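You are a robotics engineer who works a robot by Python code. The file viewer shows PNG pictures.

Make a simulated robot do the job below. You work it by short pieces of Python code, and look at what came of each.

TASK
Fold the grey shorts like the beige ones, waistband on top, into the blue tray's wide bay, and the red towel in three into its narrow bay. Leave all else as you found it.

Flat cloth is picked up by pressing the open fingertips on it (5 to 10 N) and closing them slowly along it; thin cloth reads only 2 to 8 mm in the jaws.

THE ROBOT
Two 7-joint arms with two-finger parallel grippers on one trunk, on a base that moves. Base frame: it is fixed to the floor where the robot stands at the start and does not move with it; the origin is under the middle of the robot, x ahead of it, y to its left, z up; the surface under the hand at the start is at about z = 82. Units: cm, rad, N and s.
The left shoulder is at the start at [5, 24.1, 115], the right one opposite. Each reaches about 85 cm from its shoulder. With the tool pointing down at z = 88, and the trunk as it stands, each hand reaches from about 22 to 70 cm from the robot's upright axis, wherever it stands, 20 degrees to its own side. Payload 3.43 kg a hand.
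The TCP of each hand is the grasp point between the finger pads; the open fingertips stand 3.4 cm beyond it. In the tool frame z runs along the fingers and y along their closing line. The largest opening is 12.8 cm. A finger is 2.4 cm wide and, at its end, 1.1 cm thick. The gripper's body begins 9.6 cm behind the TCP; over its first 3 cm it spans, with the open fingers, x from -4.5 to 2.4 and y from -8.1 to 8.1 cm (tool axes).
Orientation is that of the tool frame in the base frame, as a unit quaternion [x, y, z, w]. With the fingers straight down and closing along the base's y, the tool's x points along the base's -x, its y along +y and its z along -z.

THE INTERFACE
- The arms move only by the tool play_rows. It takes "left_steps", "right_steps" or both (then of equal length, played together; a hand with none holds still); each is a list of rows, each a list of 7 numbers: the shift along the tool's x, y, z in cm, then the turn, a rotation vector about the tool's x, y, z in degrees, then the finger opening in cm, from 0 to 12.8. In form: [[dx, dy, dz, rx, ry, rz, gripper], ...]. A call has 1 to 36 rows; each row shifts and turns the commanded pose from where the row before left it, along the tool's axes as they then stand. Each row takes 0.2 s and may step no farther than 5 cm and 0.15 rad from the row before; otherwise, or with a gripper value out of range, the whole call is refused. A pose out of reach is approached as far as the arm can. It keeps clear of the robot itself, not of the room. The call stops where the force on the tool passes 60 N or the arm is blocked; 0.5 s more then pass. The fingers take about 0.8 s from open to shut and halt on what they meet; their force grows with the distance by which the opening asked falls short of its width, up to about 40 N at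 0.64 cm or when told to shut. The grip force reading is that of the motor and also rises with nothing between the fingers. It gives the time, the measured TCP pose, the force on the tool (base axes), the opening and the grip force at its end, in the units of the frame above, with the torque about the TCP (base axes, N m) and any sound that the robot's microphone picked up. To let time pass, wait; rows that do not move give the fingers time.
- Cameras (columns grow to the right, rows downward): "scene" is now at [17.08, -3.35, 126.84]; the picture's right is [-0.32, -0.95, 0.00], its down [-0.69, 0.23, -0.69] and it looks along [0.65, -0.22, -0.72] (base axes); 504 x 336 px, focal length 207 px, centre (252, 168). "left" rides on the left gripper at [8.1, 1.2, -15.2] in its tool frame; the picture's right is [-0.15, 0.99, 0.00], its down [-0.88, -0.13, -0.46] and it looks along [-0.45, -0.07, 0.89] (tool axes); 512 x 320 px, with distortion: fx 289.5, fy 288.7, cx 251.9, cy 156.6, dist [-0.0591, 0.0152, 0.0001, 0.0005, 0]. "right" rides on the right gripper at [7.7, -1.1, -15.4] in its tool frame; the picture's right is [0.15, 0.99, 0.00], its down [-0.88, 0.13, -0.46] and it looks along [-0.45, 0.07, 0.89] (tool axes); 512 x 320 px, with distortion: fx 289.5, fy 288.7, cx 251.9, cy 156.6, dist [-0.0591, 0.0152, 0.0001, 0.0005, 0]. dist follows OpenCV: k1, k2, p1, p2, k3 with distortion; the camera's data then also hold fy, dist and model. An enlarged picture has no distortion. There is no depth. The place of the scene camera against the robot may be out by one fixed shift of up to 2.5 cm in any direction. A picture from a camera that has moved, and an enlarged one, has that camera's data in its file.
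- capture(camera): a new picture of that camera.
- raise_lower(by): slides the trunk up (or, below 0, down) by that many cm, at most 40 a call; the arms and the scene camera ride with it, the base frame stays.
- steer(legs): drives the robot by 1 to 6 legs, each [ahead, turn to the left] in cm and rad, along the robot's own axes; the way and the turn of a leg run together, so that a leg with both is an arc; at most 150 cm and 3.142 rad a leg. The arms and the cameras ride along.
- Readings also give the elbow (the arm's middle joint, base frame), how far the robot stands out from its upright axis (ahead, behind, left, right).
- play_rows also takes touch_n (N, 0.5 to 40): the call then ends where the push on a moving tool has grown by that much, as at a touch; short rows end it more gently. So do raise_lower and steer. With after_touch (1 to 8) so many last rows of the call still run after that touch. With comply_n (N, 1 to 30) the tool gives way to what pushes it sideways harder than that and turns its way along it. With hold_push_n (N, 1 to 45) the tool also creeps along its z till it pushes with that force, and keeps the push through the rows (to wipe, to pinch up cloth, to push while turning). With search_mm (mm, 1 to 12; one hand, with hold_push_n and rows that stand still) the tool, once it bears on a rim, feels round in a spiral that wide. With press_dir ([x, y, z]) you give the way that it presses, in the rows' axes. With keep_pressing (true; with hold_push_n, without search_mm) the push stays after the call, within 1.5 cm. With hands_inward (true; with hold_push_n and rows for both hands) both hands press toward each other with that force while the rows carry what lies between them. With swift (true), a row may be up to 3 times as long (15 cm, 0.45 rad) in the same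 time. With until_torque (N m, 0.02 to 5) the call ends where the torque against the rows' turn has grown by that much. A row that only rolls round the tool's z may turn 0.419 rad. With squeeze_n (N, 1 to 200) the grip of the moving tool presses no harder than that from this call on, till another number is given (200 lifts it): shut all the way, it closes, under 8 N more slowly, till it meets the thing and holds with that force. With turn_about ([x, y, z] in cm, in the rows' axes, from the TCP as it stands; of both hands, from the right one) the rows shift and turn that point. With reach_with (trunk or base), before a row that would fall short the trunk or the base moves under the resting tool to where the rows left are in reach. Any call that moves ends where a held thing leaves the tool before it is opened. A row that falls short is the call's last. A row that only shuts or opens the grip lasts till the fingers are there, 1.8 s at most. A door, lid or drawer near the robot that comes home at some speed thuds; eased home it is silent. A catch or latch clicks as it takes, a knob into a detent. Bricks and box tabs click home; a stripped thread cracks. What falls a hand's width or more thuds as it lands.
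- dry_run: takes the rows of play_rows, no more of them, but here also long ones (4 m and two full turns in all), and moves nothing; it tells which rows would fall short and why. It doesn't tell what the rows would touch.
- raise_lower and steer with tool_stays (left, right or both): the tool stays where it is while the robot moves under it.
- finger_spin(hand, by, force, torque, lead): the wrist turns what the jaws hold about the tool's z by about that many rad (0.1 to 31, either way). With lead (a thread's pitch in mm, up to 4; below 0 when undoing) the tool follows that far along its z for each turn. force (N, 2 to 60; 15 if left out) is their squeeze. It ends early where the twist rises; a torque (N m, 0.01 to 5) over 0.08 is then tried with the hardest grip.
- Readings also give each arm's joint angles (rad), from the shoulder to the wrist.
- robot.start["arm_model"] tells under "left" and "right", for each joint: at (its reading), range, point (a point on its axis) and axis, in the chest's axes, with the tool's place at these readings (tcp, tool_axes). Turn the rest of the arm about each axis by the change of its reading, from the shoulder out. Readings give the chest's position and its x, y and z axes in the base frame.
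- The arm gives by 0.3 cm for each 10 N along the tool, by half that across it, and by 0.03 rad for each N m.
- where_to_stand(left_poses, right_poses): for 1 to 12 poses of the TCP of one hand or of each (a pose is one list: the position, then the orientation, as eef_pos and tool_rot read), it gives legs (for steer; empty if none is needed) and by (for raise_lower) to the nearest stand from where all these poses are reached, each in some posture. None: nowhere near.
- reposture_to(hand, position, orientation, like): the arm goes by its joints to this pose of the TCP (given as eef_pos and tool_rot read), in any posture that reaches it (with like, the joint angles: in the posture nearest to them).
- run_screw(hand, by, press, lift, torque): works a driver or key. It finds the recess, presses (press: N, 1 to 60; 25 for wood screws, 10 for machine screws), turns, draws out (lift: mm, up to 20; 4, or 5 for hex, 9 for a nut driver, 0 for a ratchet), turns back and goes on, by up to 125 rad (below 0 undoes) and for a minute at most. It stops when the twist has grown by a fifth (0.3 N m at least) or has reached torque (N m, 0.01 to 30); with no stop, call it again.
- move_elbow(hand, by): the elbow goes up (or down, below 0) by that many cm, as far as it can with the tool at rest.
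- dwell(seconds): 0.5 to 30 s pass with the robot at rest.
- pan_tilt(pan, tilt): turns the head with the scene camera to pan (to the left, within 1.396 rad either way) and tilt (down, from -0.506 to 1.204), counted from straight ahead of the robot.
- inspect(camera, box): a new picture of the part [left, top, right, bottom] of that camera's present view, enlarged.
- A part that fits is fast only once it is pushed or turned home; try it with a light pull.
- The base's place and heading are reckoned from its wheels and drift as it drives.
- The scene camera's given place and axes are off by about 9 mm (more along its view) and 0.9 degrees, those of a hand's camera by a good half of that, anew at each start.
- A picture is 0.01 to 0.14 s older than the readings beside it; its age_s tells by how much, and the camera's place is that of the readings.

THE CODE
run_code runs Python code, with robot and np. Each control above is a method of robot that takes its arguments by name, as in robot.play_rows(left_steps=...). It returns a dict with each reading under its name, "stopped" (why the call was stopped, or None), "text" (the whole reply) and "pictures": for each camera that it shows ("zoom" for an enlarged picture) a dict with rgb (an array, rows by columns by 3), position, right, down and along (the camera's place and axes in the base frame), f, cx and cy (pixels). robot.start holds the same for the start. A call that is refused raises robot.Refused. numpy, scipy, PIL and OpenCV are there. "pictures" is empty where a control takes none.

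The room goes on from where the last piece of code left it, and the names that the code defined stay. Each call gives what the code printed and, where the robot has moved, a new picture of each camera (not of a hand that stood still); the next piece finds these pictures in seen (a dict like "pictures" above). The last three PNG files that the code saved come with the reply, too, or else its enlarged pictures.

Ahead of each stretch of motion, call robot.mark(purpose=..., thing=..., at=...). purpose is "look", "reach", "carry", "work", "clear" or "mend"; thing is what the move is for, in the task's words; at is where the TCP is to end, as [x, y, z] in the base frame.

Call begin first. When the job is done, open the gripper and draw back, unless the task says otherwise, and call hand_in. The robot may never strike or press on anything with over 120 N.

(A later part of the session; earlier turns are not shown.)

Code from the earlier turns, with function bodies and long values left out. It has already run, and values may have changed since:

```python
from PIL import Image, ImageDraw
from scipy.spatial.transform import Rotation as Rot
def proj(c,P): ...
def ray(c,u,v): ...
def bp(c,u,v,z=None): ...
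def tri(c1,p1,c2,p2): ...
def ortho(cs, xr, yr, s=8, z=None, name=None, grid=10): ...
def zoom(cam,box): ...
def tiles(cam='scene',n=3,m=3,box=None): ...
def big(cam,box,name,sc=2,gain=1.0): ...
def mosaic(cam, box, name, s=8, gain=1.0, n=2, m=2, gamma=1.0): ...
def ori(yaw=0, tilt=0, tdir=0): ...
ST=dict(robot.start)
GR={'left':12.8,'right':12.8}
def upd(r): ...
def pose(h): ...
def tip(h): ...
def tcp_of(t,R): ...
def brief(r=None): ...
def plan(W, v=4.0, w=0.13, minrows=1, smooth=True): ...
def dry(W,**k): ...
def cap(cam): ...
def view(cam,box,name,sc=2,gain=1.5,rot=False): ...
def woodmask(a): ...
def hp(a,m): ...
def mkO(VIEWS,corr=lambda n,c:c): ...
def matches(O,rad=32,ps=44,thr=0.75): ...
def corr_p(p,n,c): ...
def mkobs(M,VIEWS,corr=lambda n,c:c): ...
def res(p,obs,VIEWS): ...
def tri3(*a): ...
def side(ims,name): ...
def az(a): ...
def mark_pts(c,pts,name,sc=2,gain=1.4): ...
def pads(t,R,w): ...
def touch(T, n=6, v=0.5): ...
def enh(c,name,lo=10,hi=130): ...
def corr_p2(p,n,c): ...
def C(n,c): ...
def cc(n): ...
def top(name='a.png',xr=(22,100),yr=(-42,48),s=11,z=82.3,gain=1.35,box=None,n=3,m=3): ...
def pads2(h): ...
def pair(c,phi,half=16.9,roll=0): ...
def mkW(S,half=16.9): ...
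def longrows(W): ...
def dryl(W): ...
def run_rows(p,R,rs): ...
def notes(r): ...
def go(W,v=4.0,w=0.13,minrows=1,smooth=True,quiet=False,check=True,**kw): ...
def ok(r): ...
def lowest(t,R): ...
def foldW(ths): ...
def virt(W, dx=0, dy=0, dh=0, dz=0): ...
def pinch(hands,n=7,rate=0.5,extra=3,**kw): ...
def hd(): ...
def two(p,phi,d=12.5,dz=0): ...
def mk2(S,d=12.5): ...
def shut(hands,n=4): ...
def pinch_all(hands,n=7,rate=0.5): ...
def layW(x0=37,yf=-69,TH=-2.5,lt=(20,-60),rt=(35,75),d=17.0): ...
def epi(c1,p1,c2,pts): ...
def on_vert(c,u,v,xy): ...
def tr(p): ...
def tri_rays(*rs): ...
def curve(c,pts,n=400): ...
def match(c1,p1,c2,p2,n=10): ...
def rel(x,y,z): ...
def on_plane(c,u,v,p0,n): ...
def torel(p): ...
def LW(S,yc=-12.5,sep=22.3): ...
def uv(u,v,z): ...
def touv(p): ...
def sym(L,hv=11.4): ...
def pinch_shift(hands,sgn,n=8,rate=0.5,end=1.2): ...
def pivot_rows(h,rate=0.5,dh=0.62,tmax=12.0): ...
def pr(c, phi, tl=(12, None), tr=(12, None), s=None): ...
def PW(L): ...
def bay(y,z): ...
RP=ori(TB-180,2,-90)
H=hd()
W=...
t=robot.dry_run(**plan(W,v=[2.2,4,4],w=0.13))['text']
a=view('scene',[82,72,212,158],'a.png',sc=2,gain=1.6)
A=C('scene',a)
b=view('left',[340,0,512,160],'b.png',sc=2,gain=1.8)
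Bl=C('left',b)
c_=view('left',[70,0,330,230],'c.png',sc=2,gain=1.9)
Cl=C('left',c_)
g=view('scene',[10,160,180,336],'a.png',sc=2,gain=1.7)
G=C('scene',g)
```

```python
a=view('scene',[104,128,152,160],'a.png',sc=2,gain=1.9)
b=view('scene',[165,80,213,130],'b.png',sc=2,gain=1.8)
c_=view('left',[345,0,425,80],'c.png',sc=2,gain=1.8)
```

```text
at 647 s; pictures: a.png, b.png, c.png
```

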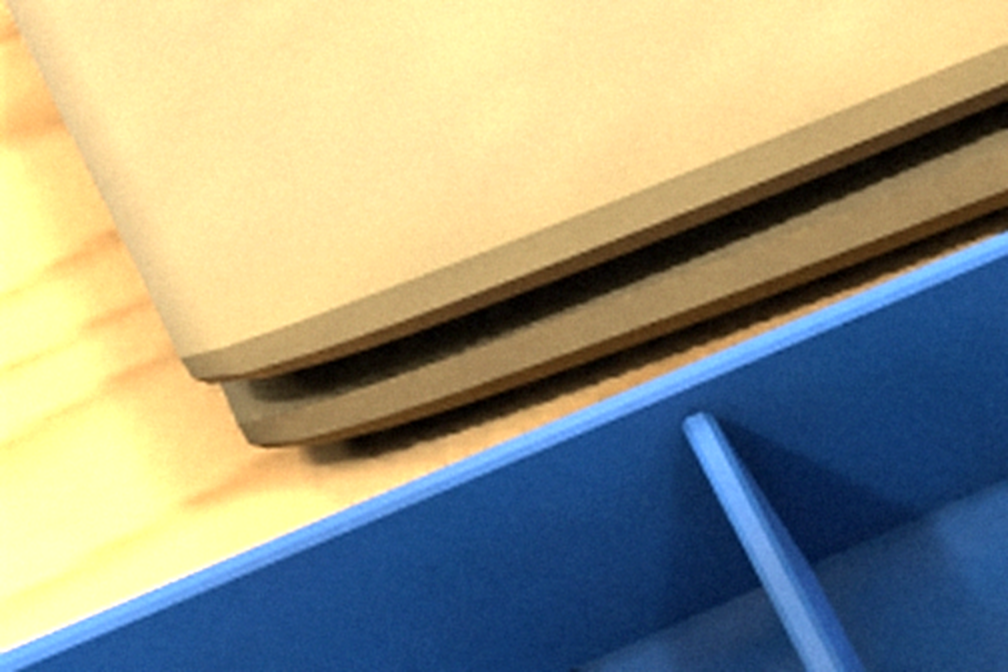

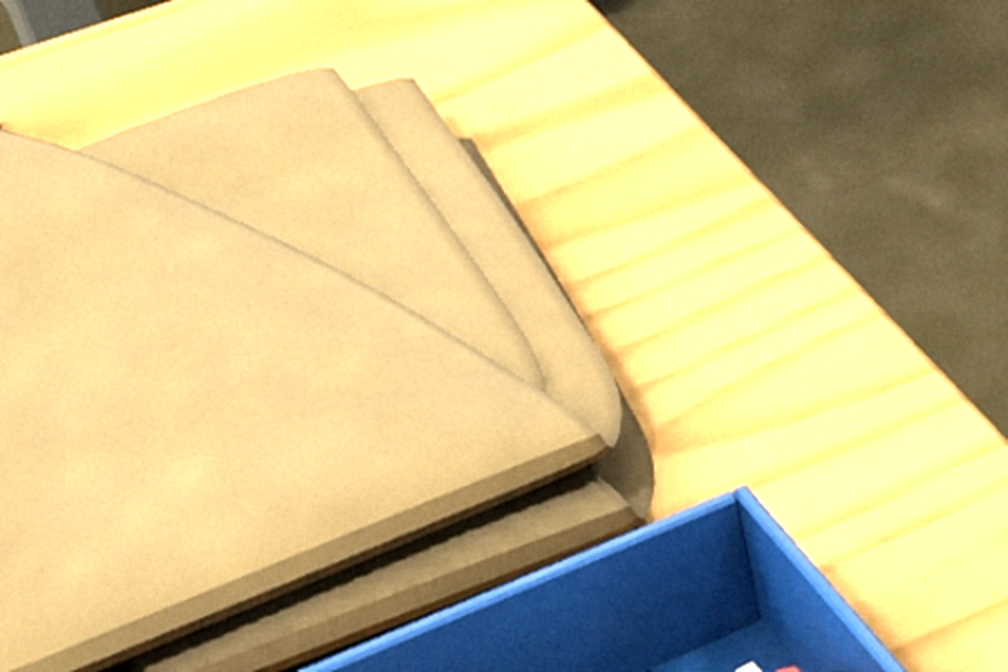

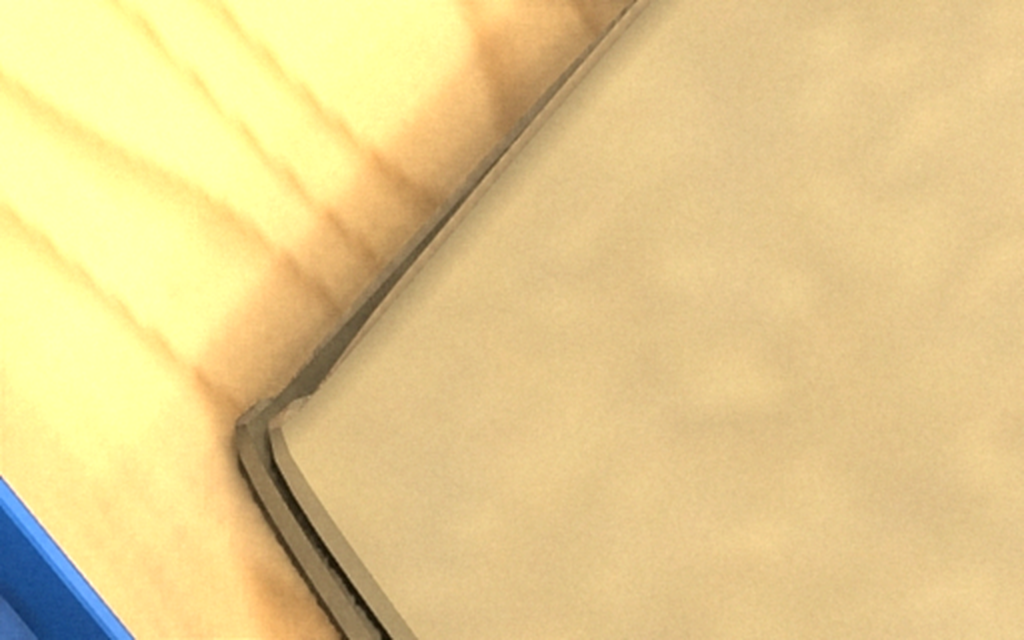

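```python
a=view('scene',[15,225,75,285],'a.png',sc=1.8,gain=2.0); A=C('scene',a)
b=view('left',[110,35,200,110],'b.png',sc=1.8,gain=2.1); Bl=C('left',b)
print(pose('left')[0],Bl['position'])
RG=ori(-182.5,55,-92.5)
print(lowest((50,-52.5,84.6),RG))
W={'left':[((51,-46,102),ori(-160,35,-75),4.5),((50,-42,91),RG,3.0)]}
dry(W); dryl({'left':W['left']+[((50,-52.5,84.6),RG)]})
```

```text
[ 52.1  -58.13 114.95] [ 53.93033708 -52.26963278 130.15576052]
85.42136211382277
10 rows: left hand would fall short: row 10 (row 10: joint 2, 6, 7 at its end (1 is at the shoulder); short by 2.5 cm and 0.087 rad; another posture of the arm reaches the last pose; with reach_with the robot looks for a place from which the rows are in reach)
left hand would fall short: row 2, 3 (row 2: joint 2, 6, 7 at its end (1 is at the shoulder); short by 2.3 cm and 0.087 rad; another posture of the arm reaches the last pose; with reach_with the robot looks for a place from which the rows are in reach)
at 647 s; pictures: scene, a.png, b.png
```

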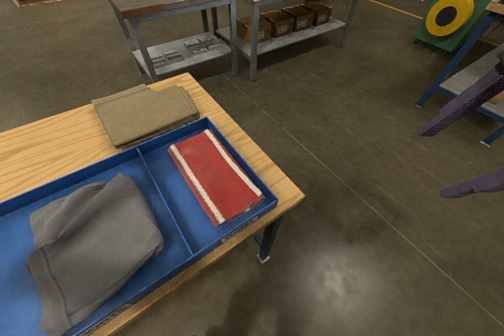

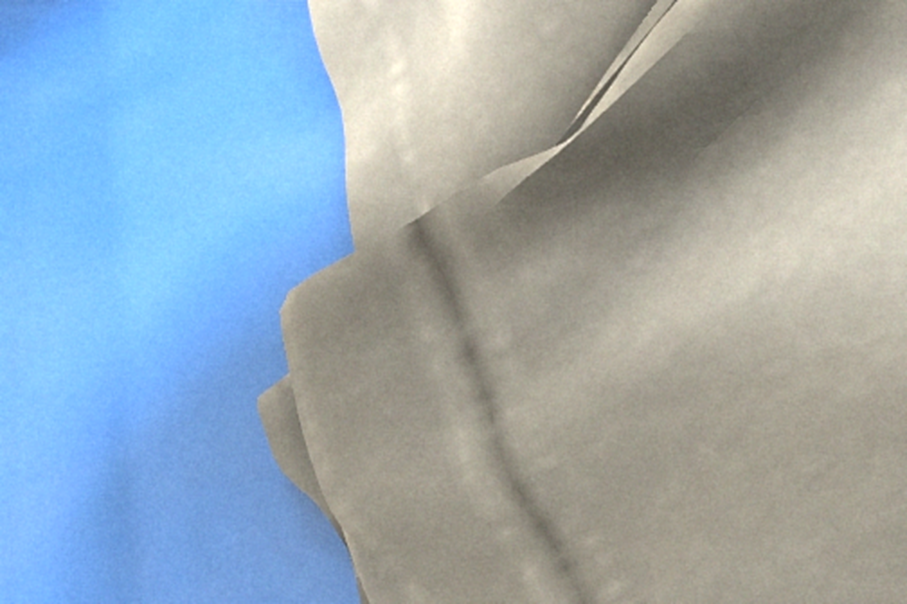

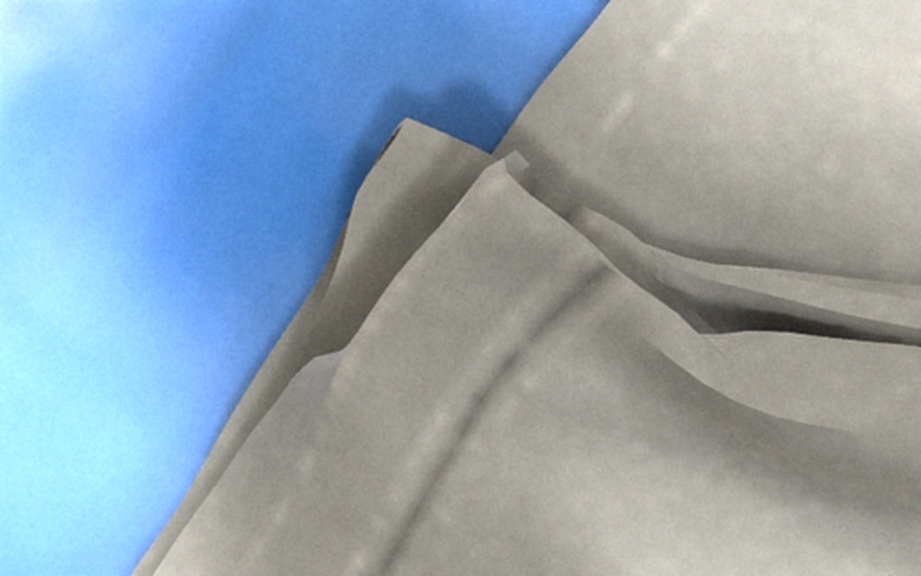

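```python
H=hd(); cx,cy=ST['chest position'][:2]
for (bx,by,h) in [(5,-11,-10),(5,-11,-20),(5,-14,-12),(5,-8,-25)]:
  for yaw in (-182.5,):
    RG=ori(yaw,55,-92.5)
    W={'left':[((52,-20,104),ori(-140,35,-60)),((50,-42,91),RG),((50,-52.5,84.6),RG),((50,-45,115),ori(-150,70,-60)),((55,-5,152),ori(-110,88,-20))]}
    rows=longrows(virt(W,bx-cx,by-cy,np.radians(h-H),0)); print(bx,by,h,robot.dry_run(**rows)['text'][:330])
```

```text
5 -11 -10 left hand would fall short: row 3 (row 3: the arm would meet the robot's body; short by 2.0 cm and 0.0 rad; another posture of the arm reaches the last pose; with reach_with the robot looks for a place from which the rows are in reach)
5 -11 -20 every row is in reach
5 -14 -12 every row is in reach
5 -8 -25 every row is in reach
at 647 s; pictures: scene
```

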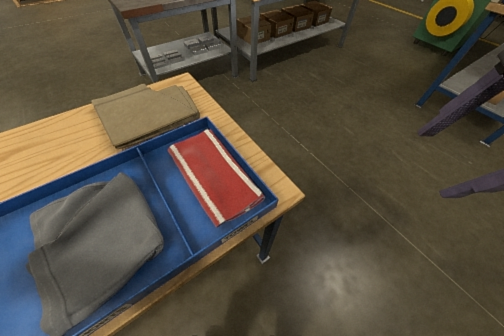

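```python
robot.mark(purpose='mend',thing='grey shorts',at=[50,-50,86.5])
r=upd(robot.steer(legs=[[-6,-0.87],[-63,0],[9,1.15],[3,0]])); brief(r)
ts=top('a.png',xr=(22,80),yr=(-85,-20),z=83.5,s=13,gain=1.6)
```

```text
t 655.8 stopped: None base [3.52, -8.89, -0.393] chest [3.87, -9.11, 122.46]
  left tip [ 49.6  15.5 111.6] z [ 0.25 -0.01 -0.97] y [ 0.89 -0.38  0.24] F [-1.2, -0.4, 1.0] w 9.04 gf 0.1 q [2.0, 1.58, -1.38, 2.26, 1.74, -1.91, -0.89]
  right tip [ 26.3 -48.7 107.8] z [ 0.19 -0.08 -0.98] y [ 0.9  -0.37  0.21] F [-1.1, 0.2, -0.9] w 9.0 gf 0.1 q [1.64, 1.24, -1.17, 2.32, -1.42, 1.8, -0.48]
at 656 s; pictures: scene, right, left, a.png
```

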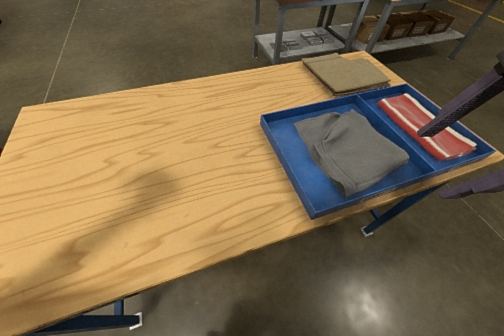

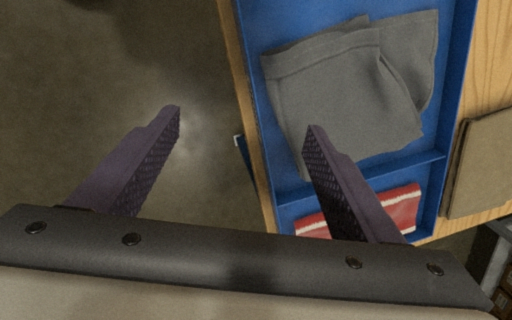

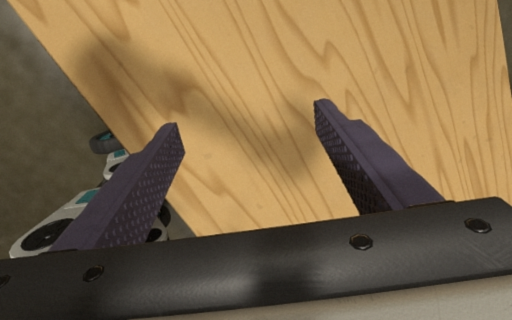

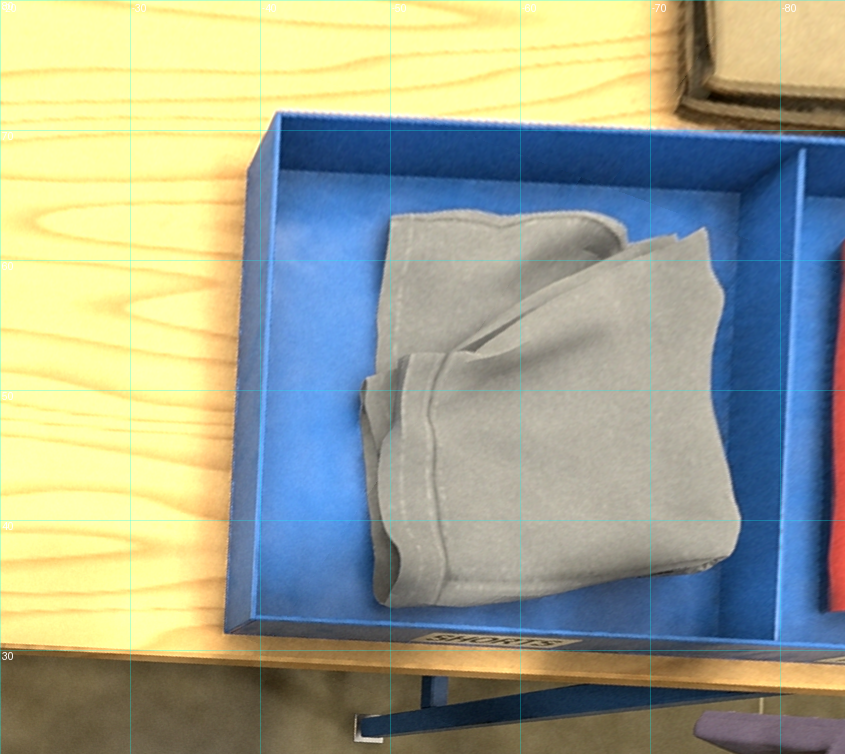

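```python
a=view('scene',[295,50,375,100],'a.png',sc=2,gain=1.6)
b=view('scene',[300,135,360,185],'b.png',sc=1.8,gain=2.0); A=C('scene',b)
c_=view('right',[330,0,420,75],'c.png',sc=1.8,gain=2.2); Br=C('right',c_)
```

```text
at 656 s; pictures: a.png, b.png, c.png
```

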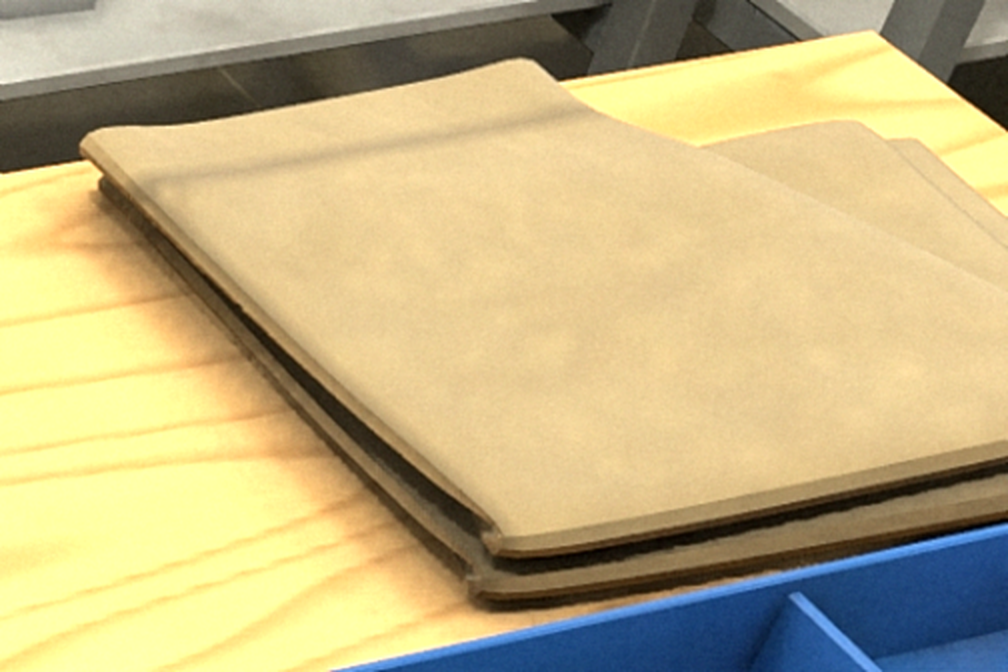

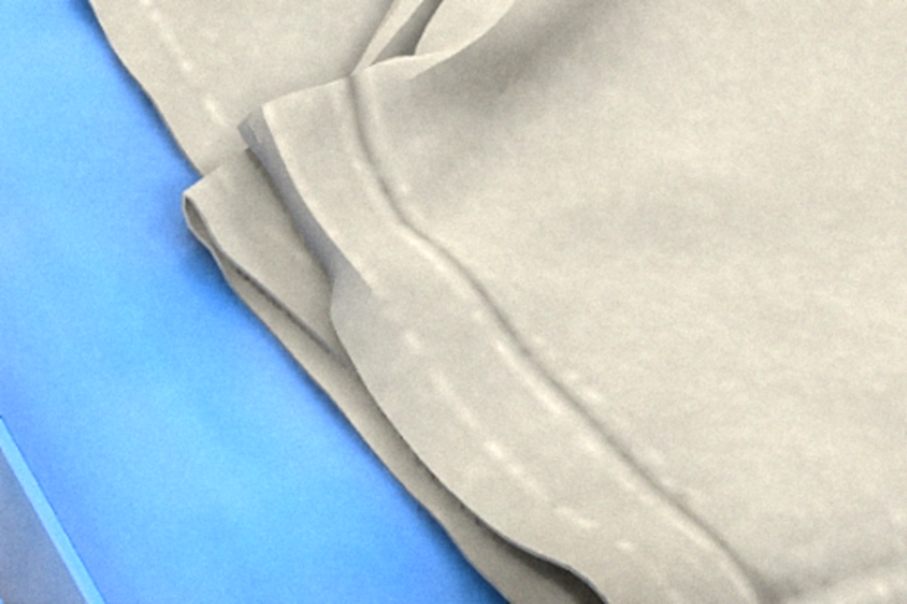

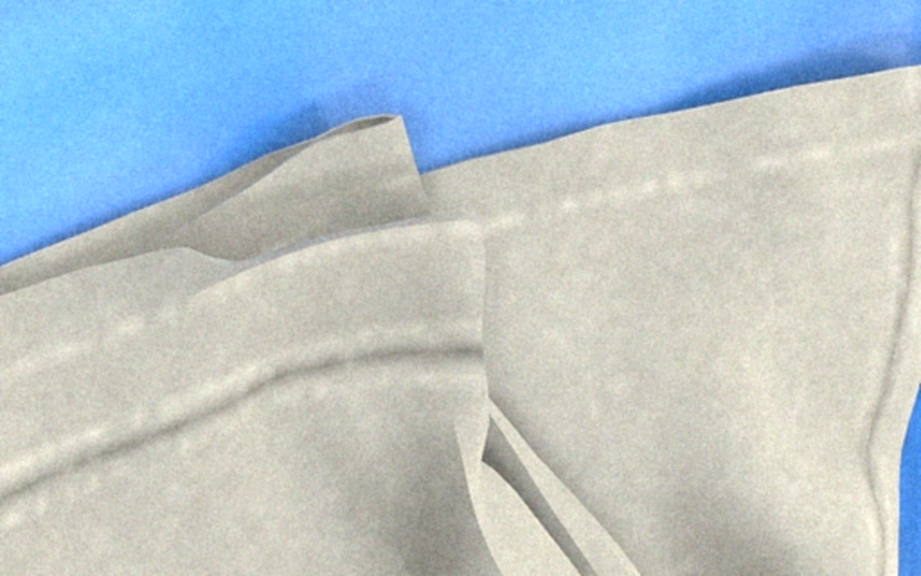

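```python
def enhz(cam,box,name,g=0.6,sc=2):
    z=zoom(cam,box); a=(z['rgb']/255.0)**g; a=np.clip((a-a.min())/(np.percentile(a,99)-a.min()),0,1)
    im=Image.fromarray((a*255).astype(np.uint8)); im=im.resize((im.width*sc,im.height*sc),Image.LANCZOS); im.save(name)
    c=dict(z); c['f']=z['f']*sc; c['cx']=z['cx']*sc; c['cy']=z['cy']*sc
    if 'fy' in z: c['fy']=z['fy']*sc
    return C(cam,c)
A1=enhz('scene',[316,74,352,98],'a.png')
A2=enhz('scene',[297,55,327,75],'b.png')
B1=enhz('right',[435,100,512,225],'c.png')
```

```text
at 656 s; pictures: a.png, b.png, c.png
```

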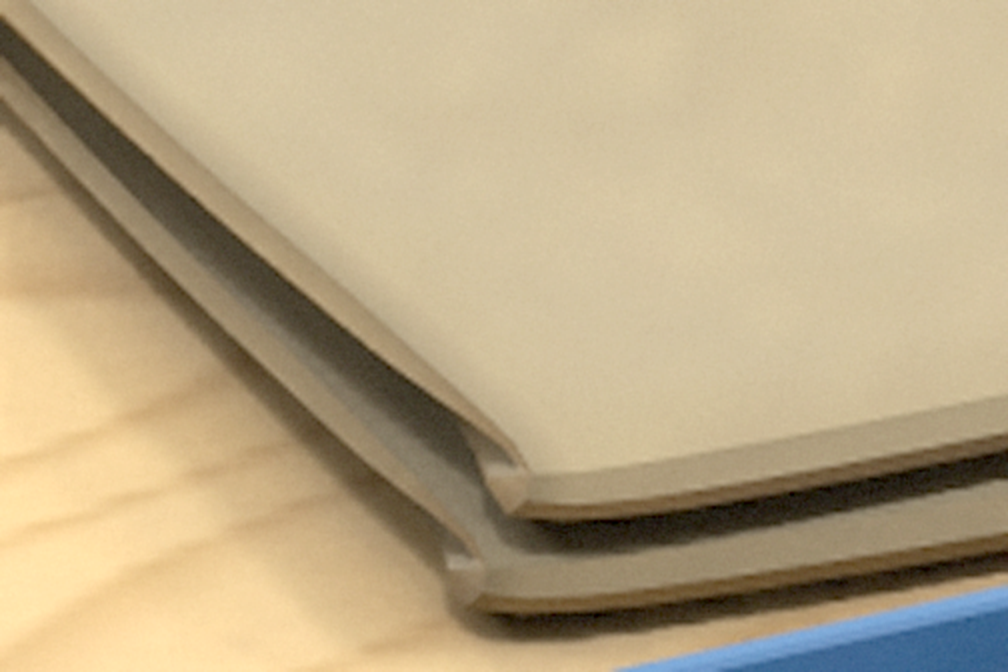

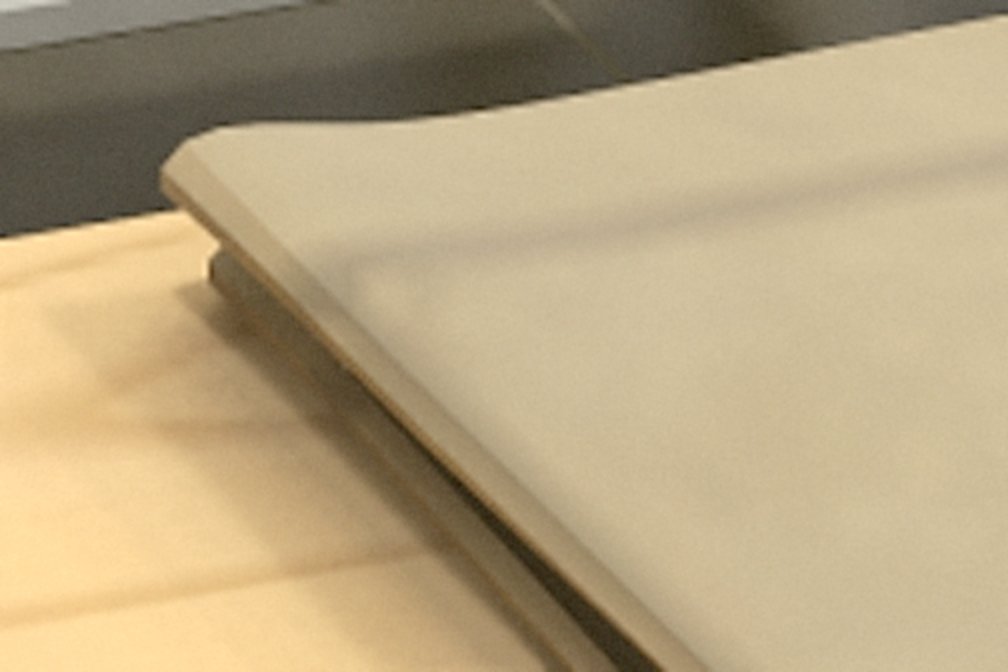

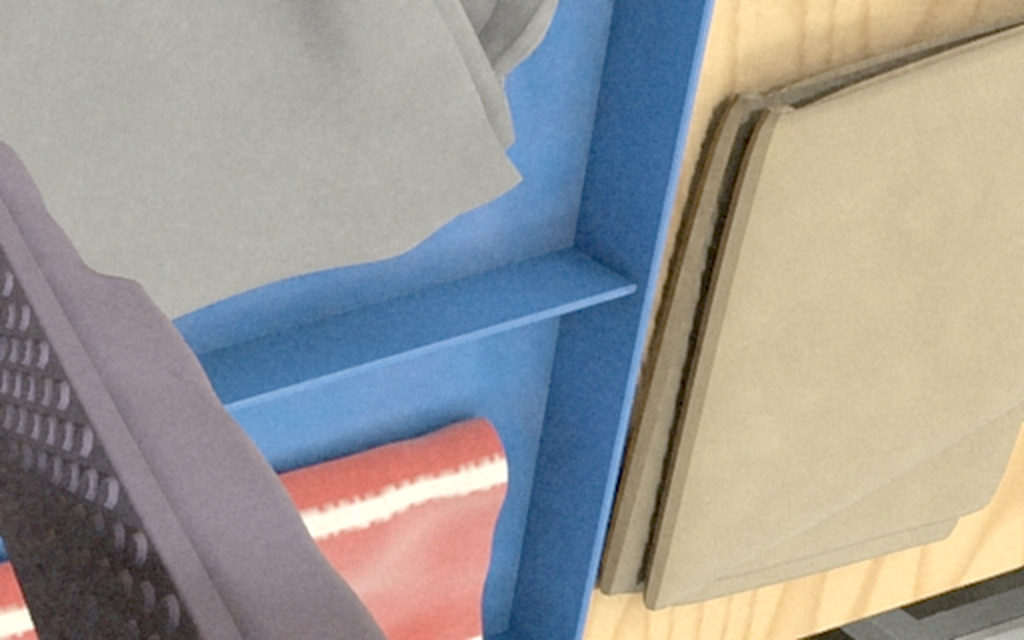

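```python
print('WA corner',tri3((A,(265,108)),(Br,(484,226))),'WB corner',tri3((A,(185,192)),(Br,(401,117))))
a=view('scene',[325,165,375,205],'a.png',sc=1.8,gain=2.0); A3=C('scene',a)
b=view('right',[250,25,335,100],'b.png',sc=1.8,gain=2.2); B3=C('right',b)
H=hd(); cx,cy=ST['chest position'][:2]
for (bx,by,h) in [(cx,cy,-40),(cx+1.5,cy-3,-42)]:
  for ry in (-2.5,-182.5):
    RG=ori(-182.5,50,-92.5)
    W={'left':[((47,-40,93),RG),((43.5,-51,85.5),RG),((49,-51,85.5),RG),((51,-65,106),ori(-182.5,45,-92.5)),((51.5,-46,84.5),ori(-182.5,45,-92.5))],
       'right':[((35,-50.3,82.7),ori(ry,20,-2.5)),((35,-51.5,91),ori(ry,25,-2.5)),((35,-51.5,91),ori(ry,25,-2.5)),((37,-64.5,107),ori(ry,25,-10)),((37,-43.5,84),ori(ry,20,-30))]}
    rows=longrows(virt(W,bx-cx,by-cy,np.radians(h-H),0)); print(round(bx,1),round(by,1),h,ry,robot.dry_run(**rows)['text'][:400])
```

```text
WA corner (array([ 51. , -49.8,  86.1]), [0.07, 0.07]) WB corner (array([ 50.5, -47.7,  84.2]), [0.0, 0.0])
3.9 -9.1 -40 -2.5 right hand would fall short: row 4 (row 4: joint 7 at its end (1 is at the shoulder); short by 2.2 cm and 0.0 rad; another posture of the arm reaches the last pose; with reach_with the robot looks for a place from which the rows are in reach)
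3.9 -9.1 -40 -182.5 every row is in reach
5.4 -12.1 -42 -2.5 every row is in reach
5.4 -12.1 -42 -182.5 every row is in reach
at 656 s; pictures: scene, a.png, b.png
```

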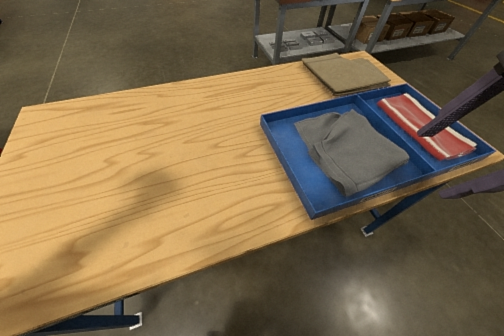

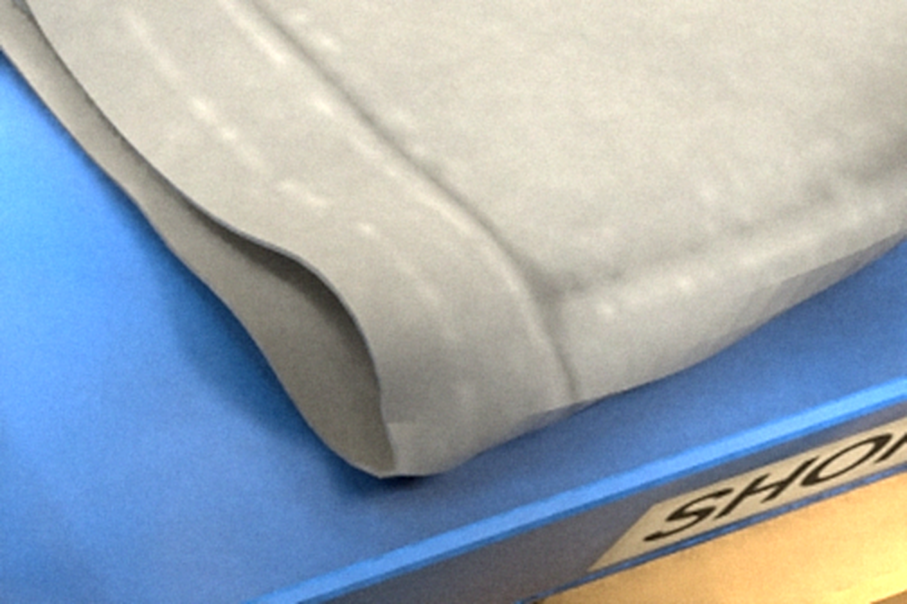

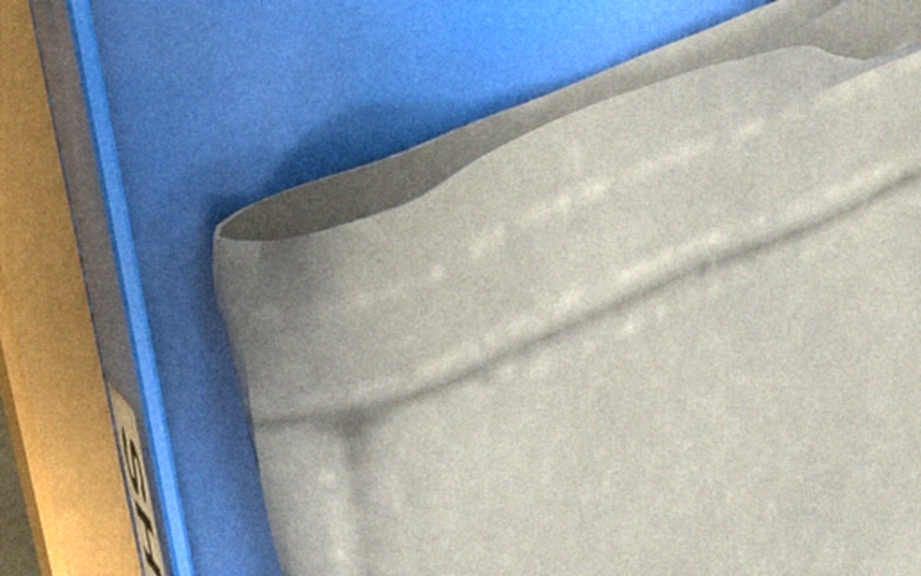

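```python
robot.mark(purpose='mend',thing='grey shorts',at=[34,-50.3,86])
r=upd(robot.steer(legs=[[2,-0.34]])); brief(r)
RG=ori(-182.5,50,-92.5); RN=ori(-182.5,14,-2.5)
W={'left':[((53,-22,102),ori(-160,35,-70),5.0),((48.5,-41.5,91.5),RG,3.6)],
   'right':[((26,-53,100),ori(-160,12,-20),6.5),((35,-50.3,90.5),RN,5.0)]}
r=go(W,v=3.5,w=0.12)
b=view('left',[60,0,460,220],'b.png',sc=2,gain=2.0); Bl=C('left',b)
c_=view('right',[130,0,400,200],'c.png',sc=1.6,gain=2.0); Br=C('right',c_)
cs=cc('scene')
```

```text
t 657.6 stopped: None base [5.64, -10.42, -0.723] chest [5.52, -10.17, 122.47]
  left tip [ 56.8  -2.  111.6] z [ 0.24 -0.09 -0.97] y [ 0.72 -0.65  0.24] F [0.2, 0.3, 1.5] w 9.04 gf 0.0 q [2.0, 1.58, -1.38, 2.26, 1.74, -1.91, -0.89]
  right tip [ 13.8 -54.9 107.8] z [ 0.15 -0.14 -0.98] y [ 0.73 -0.65  0.21] F [-1.7, 0.3, 0.7] w 9.0 gf 0.0 q [1.64, 1.24, -1.16, 2.32, -1.42, 1.8, -0.48]
t 660.6 stopped: None base [5.64, -10.42, -0.723] chest [5.51, -10.14, 122.47]
  left tip [ 48.4 -41.5  91.6] z [-0.04 -0.77 -0.64] y [-0.03 -0.64  0.77] F [0.0, -0.2, 1.7] w 3.64 gf 0.1 q [1.34, 0.86, -1.75, 1.95, 0.9, -0.48, -1.06]
  right tip [ 35.  -50.2  90.5] z [ 0.25 -0.01 -0.97] y [-0.04 -1.   -0.  ] F [-0.2, 0.2, 0.9] w 4.96 gf 0.1 q [1.29, 0.65, -1.4, 1.84, -1.9, 1.4, 0.49]
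  > left joints allow a turn about the tool's z of: [3.665, -5.236]
  > right joints allow a turn about the tool's z of: [2.618, -3.491]
at 661 s; pictures: scene, right, left, b.png, c.png
```

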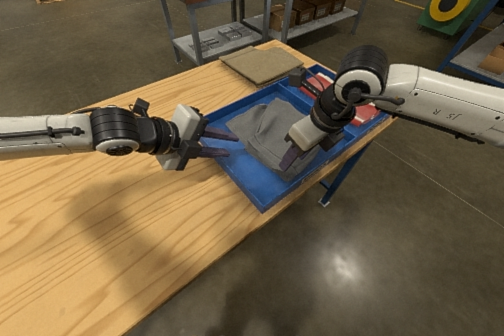

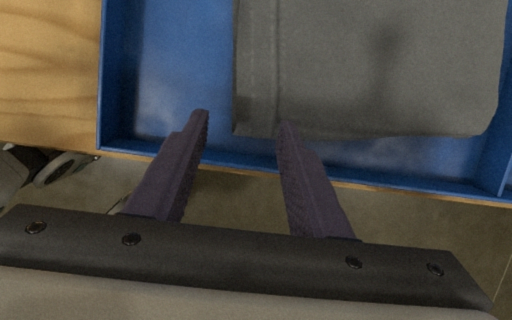

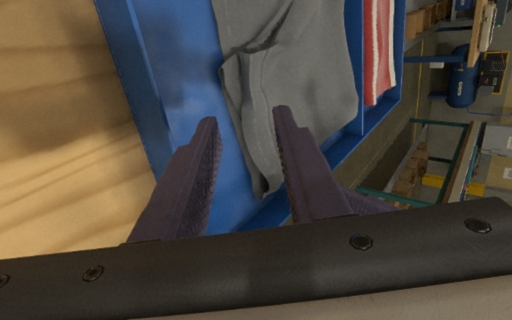

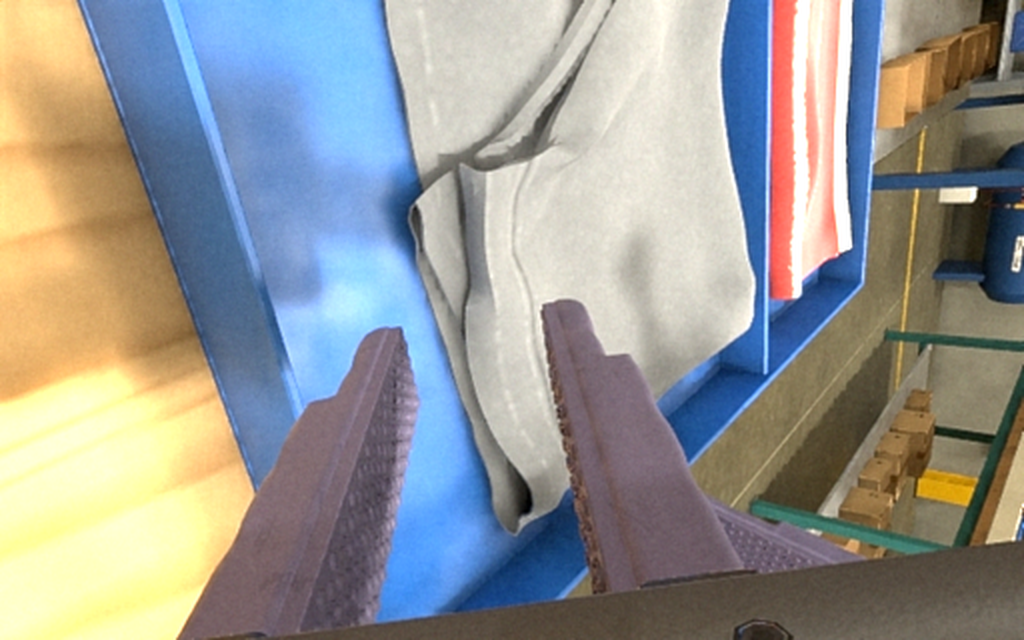

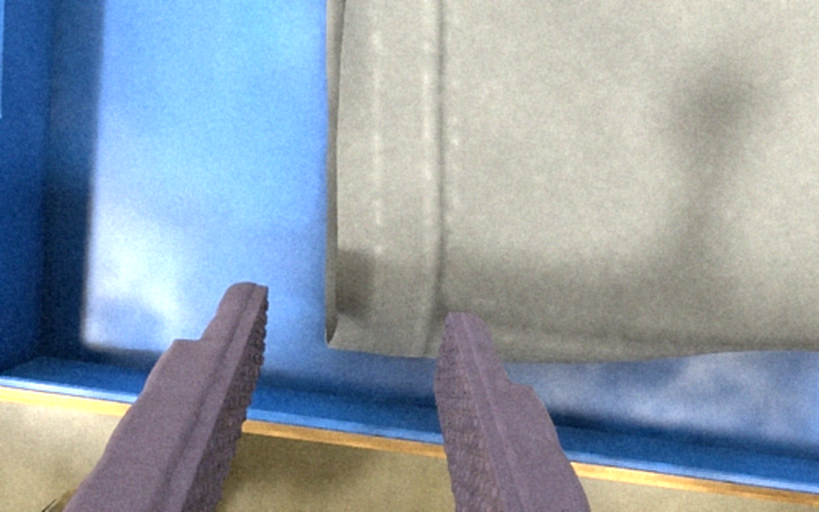

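```python
print('near corner',tri3((Bl,(515,533)),(Br,(328,345))))
print('seam end',bp(Br,424,356,84).round(1),'edge',bp(Br,327,200,83.6).round(1),bp(Br,327,20,83.6).round(1))
print('near wall top',bp(Br,250,418,86.3).round(1),bp(Br,440,440,86.3).round(1),'floor line',bp(Br,85,358,82.4).round(1),bp(Br,400,395,82.4).round(1))
print('WB corner',bp(Bl,411,208,83.2).round(1),bp(Bl,411,208,84).round(1),'WA',bp(Bl,460,166,85).round(1),'hem',bp(Bl,420,180,83.1).round(1),bp(Bl,387,10,83.1).round(1))
a=view('scene',[225,115,305,180],'a.png',sc=1.8,gain=1.9); A=C('scene',a)
```

```text
near corner (array([ 33.8, -49.5,  83.5]), [0.13, 0.13])
seam end [ 33.7 -53.1  84. ] edge [ 39.1 -48.9  83.6] [ 45.1 -48.4  83.6]
near wall top [ 31.3 -46.9  86.3] [ 31.1 -53.7  86.3] floor line [ 32.1 -39.8  82.4] [ 31.8 -52.5  82.4]
WB corner [ 50.8 -48.2  83.2] [ 51.  -47.5  84. ] WA [ 52.  -49.5  85. ] hem [ 51.7 -49.1  83.1] [ 57.5 -49.4  83.1]
at 661 s; pictures: a.png
```

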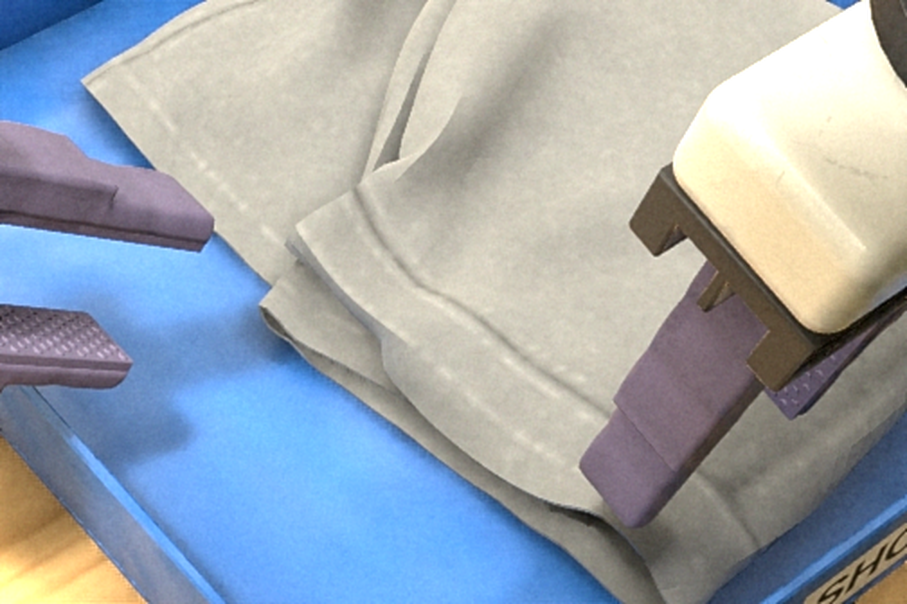

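```python
RN2=ori(-182.5,12,-2.5)*Rot.from_euler('x',-5,degrees=True); print(RN2.apply([0,1,0]).round(2))
robot.mark(purpose='reach',thing='grey shorts',at=[float(x) for x in tcp_of((35.3,-50.9,83.2),RN2)])
r=go({'right':[((35.2,-50.8,87),RN2,4.8),((35.3,-50.9,84.6),RN2,4.8)]},v=1.5,w=0.08,quiet=True)
r=go({'right':[((35.3,-50.9,82.6),RN2,4.8)]},v=0.35,touch_n=6)
def pivot_rows(h,n=10,dh=0.5,tmax=11.0):
    p,R=pose(h); w0=ST[h+'_width']; y=R.apply([0,1,0]); P=tip(h)+w0/2*y
    th0=np.degrees(np.arcsin(y[2])); ws=np.linspace(w0,0,n+1)[1:]
    rows=[[0,0,0,0,0,0,float(GR[h])]]*2; pp,RR_=p,R
    for w in ws:
        we=max(w,1.0); th=min(max(np.degrees(np.arcsin(dh/(we+0.8))),th0),tmax)
        Rn=R*Rot.from_euler('x',-(th-th0),degrees=True)
        pn=tcp_of(P-we/2*Rn.apply([0,1,0]),Rn)
        rows.append([*map(float,RR_.inv().apply(pn-pp)),*map(float,np.degrees((RR_.inv()*Rn).as_rotvec())),float(w)]); pp,RR_=pn,Rn
    return rows+[[0,0,0,0,0,0,0]]*3
pd=[float(x) for x in pose('right')[1].inv().apply([0,0,-1])]
r=upd(robot.play_rows(right_steps=pivot_rows('right'),hold_push_n=7,press_dir=pd)); brief(r)
GR['right']=0.0 if not r['stopped'] else float(ST['right_width'])
b=view('left',[150,0,400,220],'b.png',sc=1.8,gain=2.0)
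c_=view('right',[130,0,400,200],'c.png',sc=1.6,gain=2.0)
a=view('scene',[235,115,315,185],'a.png',sc=1.8,gain=1.9)
```

```text
[-0.06 -0.99  0.09]
t 663.9 stopped: stopped in row 6 (right hand): the force on the tool changed by as much as was asked; the commanded pose now lies on the row's line, as far along as the tool got base [5.64, -10.42, -0.723] chest [5.51, -10.14, 122.46]
  left tip [ 48.4 -41.5  91.6] z [-0.04 -0.77 -0.64] y [-0.03 -0.64  0.77] F [-0.2, -0.2, 1.5] w 3.64 gf 0.1 q [1.34, 0.86, -1.74, 1.95, 0.89, -0.48, -1.05]
  right tip [ 35.3 -50.9  83. ] z [ 0.21 -0.1  -0.97] y [-0.06 -0.99  0.09] F [-0.3, 0.5, 1.5] w 4.96 gf 0.1 q [1.19, 0.57, -1.51, 1.75, -2.1, 1.34, 0.54]
  > right joints allow a turn about the tool's z of: [3.142, -3.665]
  > stopped in row 6 (right hand): the force on the tool changed by as much as was asked; the commanded pose now lies on the row's line, as far along as the tool got
t 667.5 stopped: None base [5.64, -10.42, -0.723] chest [5.48, -10.09, 122.47]
  left tip [ 48.4 -41.5  91.6] z [-0.04 -0.77 -0.64] y [-0.03 -0.64  0.77] F [-0.7, 0.1, 1.8] w 3.64 gf 0.0 q [1.34, 0.87, -1.74, 1.95, 0.89, -0.48, -1.05]
  right tip [ 35.3 -52.7  83. ] z [ 0.2  -0.2  -0.96] y [-0.08 -0.98  0.19] F [0.0, 2.5, 6.6] w 0.32 gf 39.8 q [1.2, 0.56, -1.54, 1.75, -2.19, 1.38, 0.58]
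  > right joints allow a turn about the tool's z of: [2.967, -3.84]
at 668 s; pictures: scene, right, b.png, c.png, a.png
```

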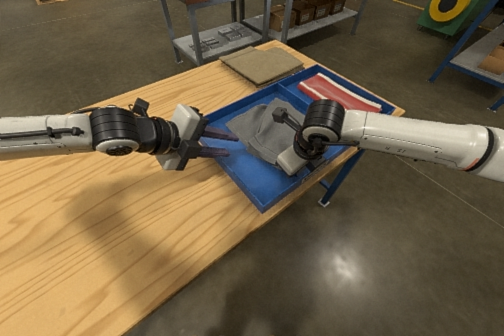

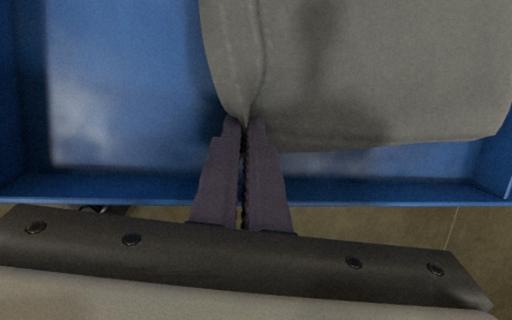

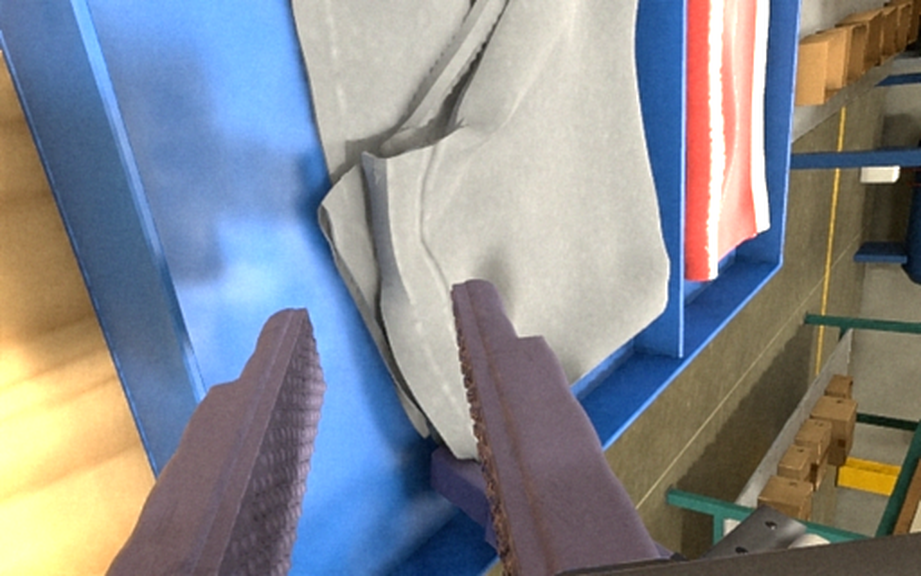

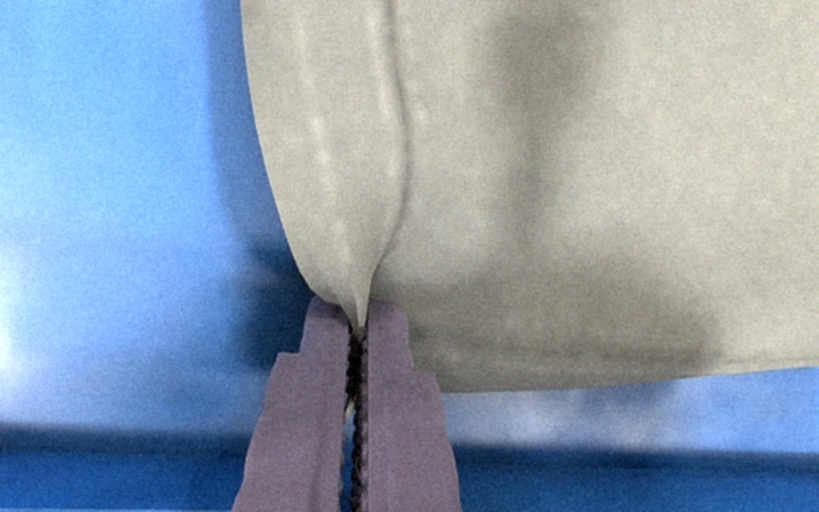

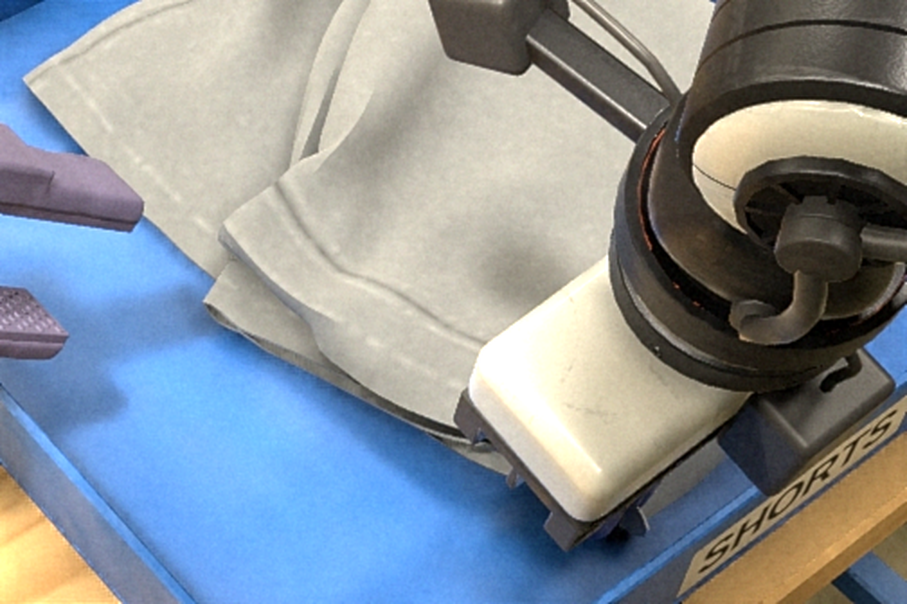

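```python
robot.mark(purpose='work',thing='grey shorts',at=[float(x) for x in tcp_of((35.8,-53.6,90),pose('right')[1])])
RR=ori(-182.5,18,-2.5)*Rot.from_euler('x',-14,degrees=True)
r=go({'right':[((35.9,-53.6,90),RR,0.0)]},v=1.0,w=0.06)
b=view('left',[150,0,400,220],'b.png',sc=1.8,gain=2.0); Bl=C('left',b)
c_=view('right',[130,0,400,200],'c.png',sc=1.6,gain=2.0); Br=C('right',c_)
a=view('scene',[235,115,315,185],'a.png',sc=1.8,gain=1.9); A=C('scene',a)
```

```text
t 669.6 stopped: None base [5.64, -10.42, -0.723] chest [5.54, -10.15, 122.46]
  left tip [ 48.5 -41.5  91.6] z [-0.04 -0.77 -0.64] y [-0.03 -0.64  0.77] F [-0.4, 0.0, 1.8] w 3.64 gf 0.2 q [1.34, 0.87, -1.74, 1.95, 0.89, -0.48, -1.05]
  right tip [ 35.9 -53.7  89.7] z [ 0.28 -0.25 -0.93] y [-0.12 -0.97  0.23] F [0.4, 0.5, -0.1] w 0.32 gf 39.2 q [1.29, 0.61, -1.48, 1.88, -2.18, 1.46, 0.64]
  > right joints allow a turn about the tool's z of: [2.967, -3.84]
at 670 s; pictures: scene, right, b.png, c.png, a.png
```

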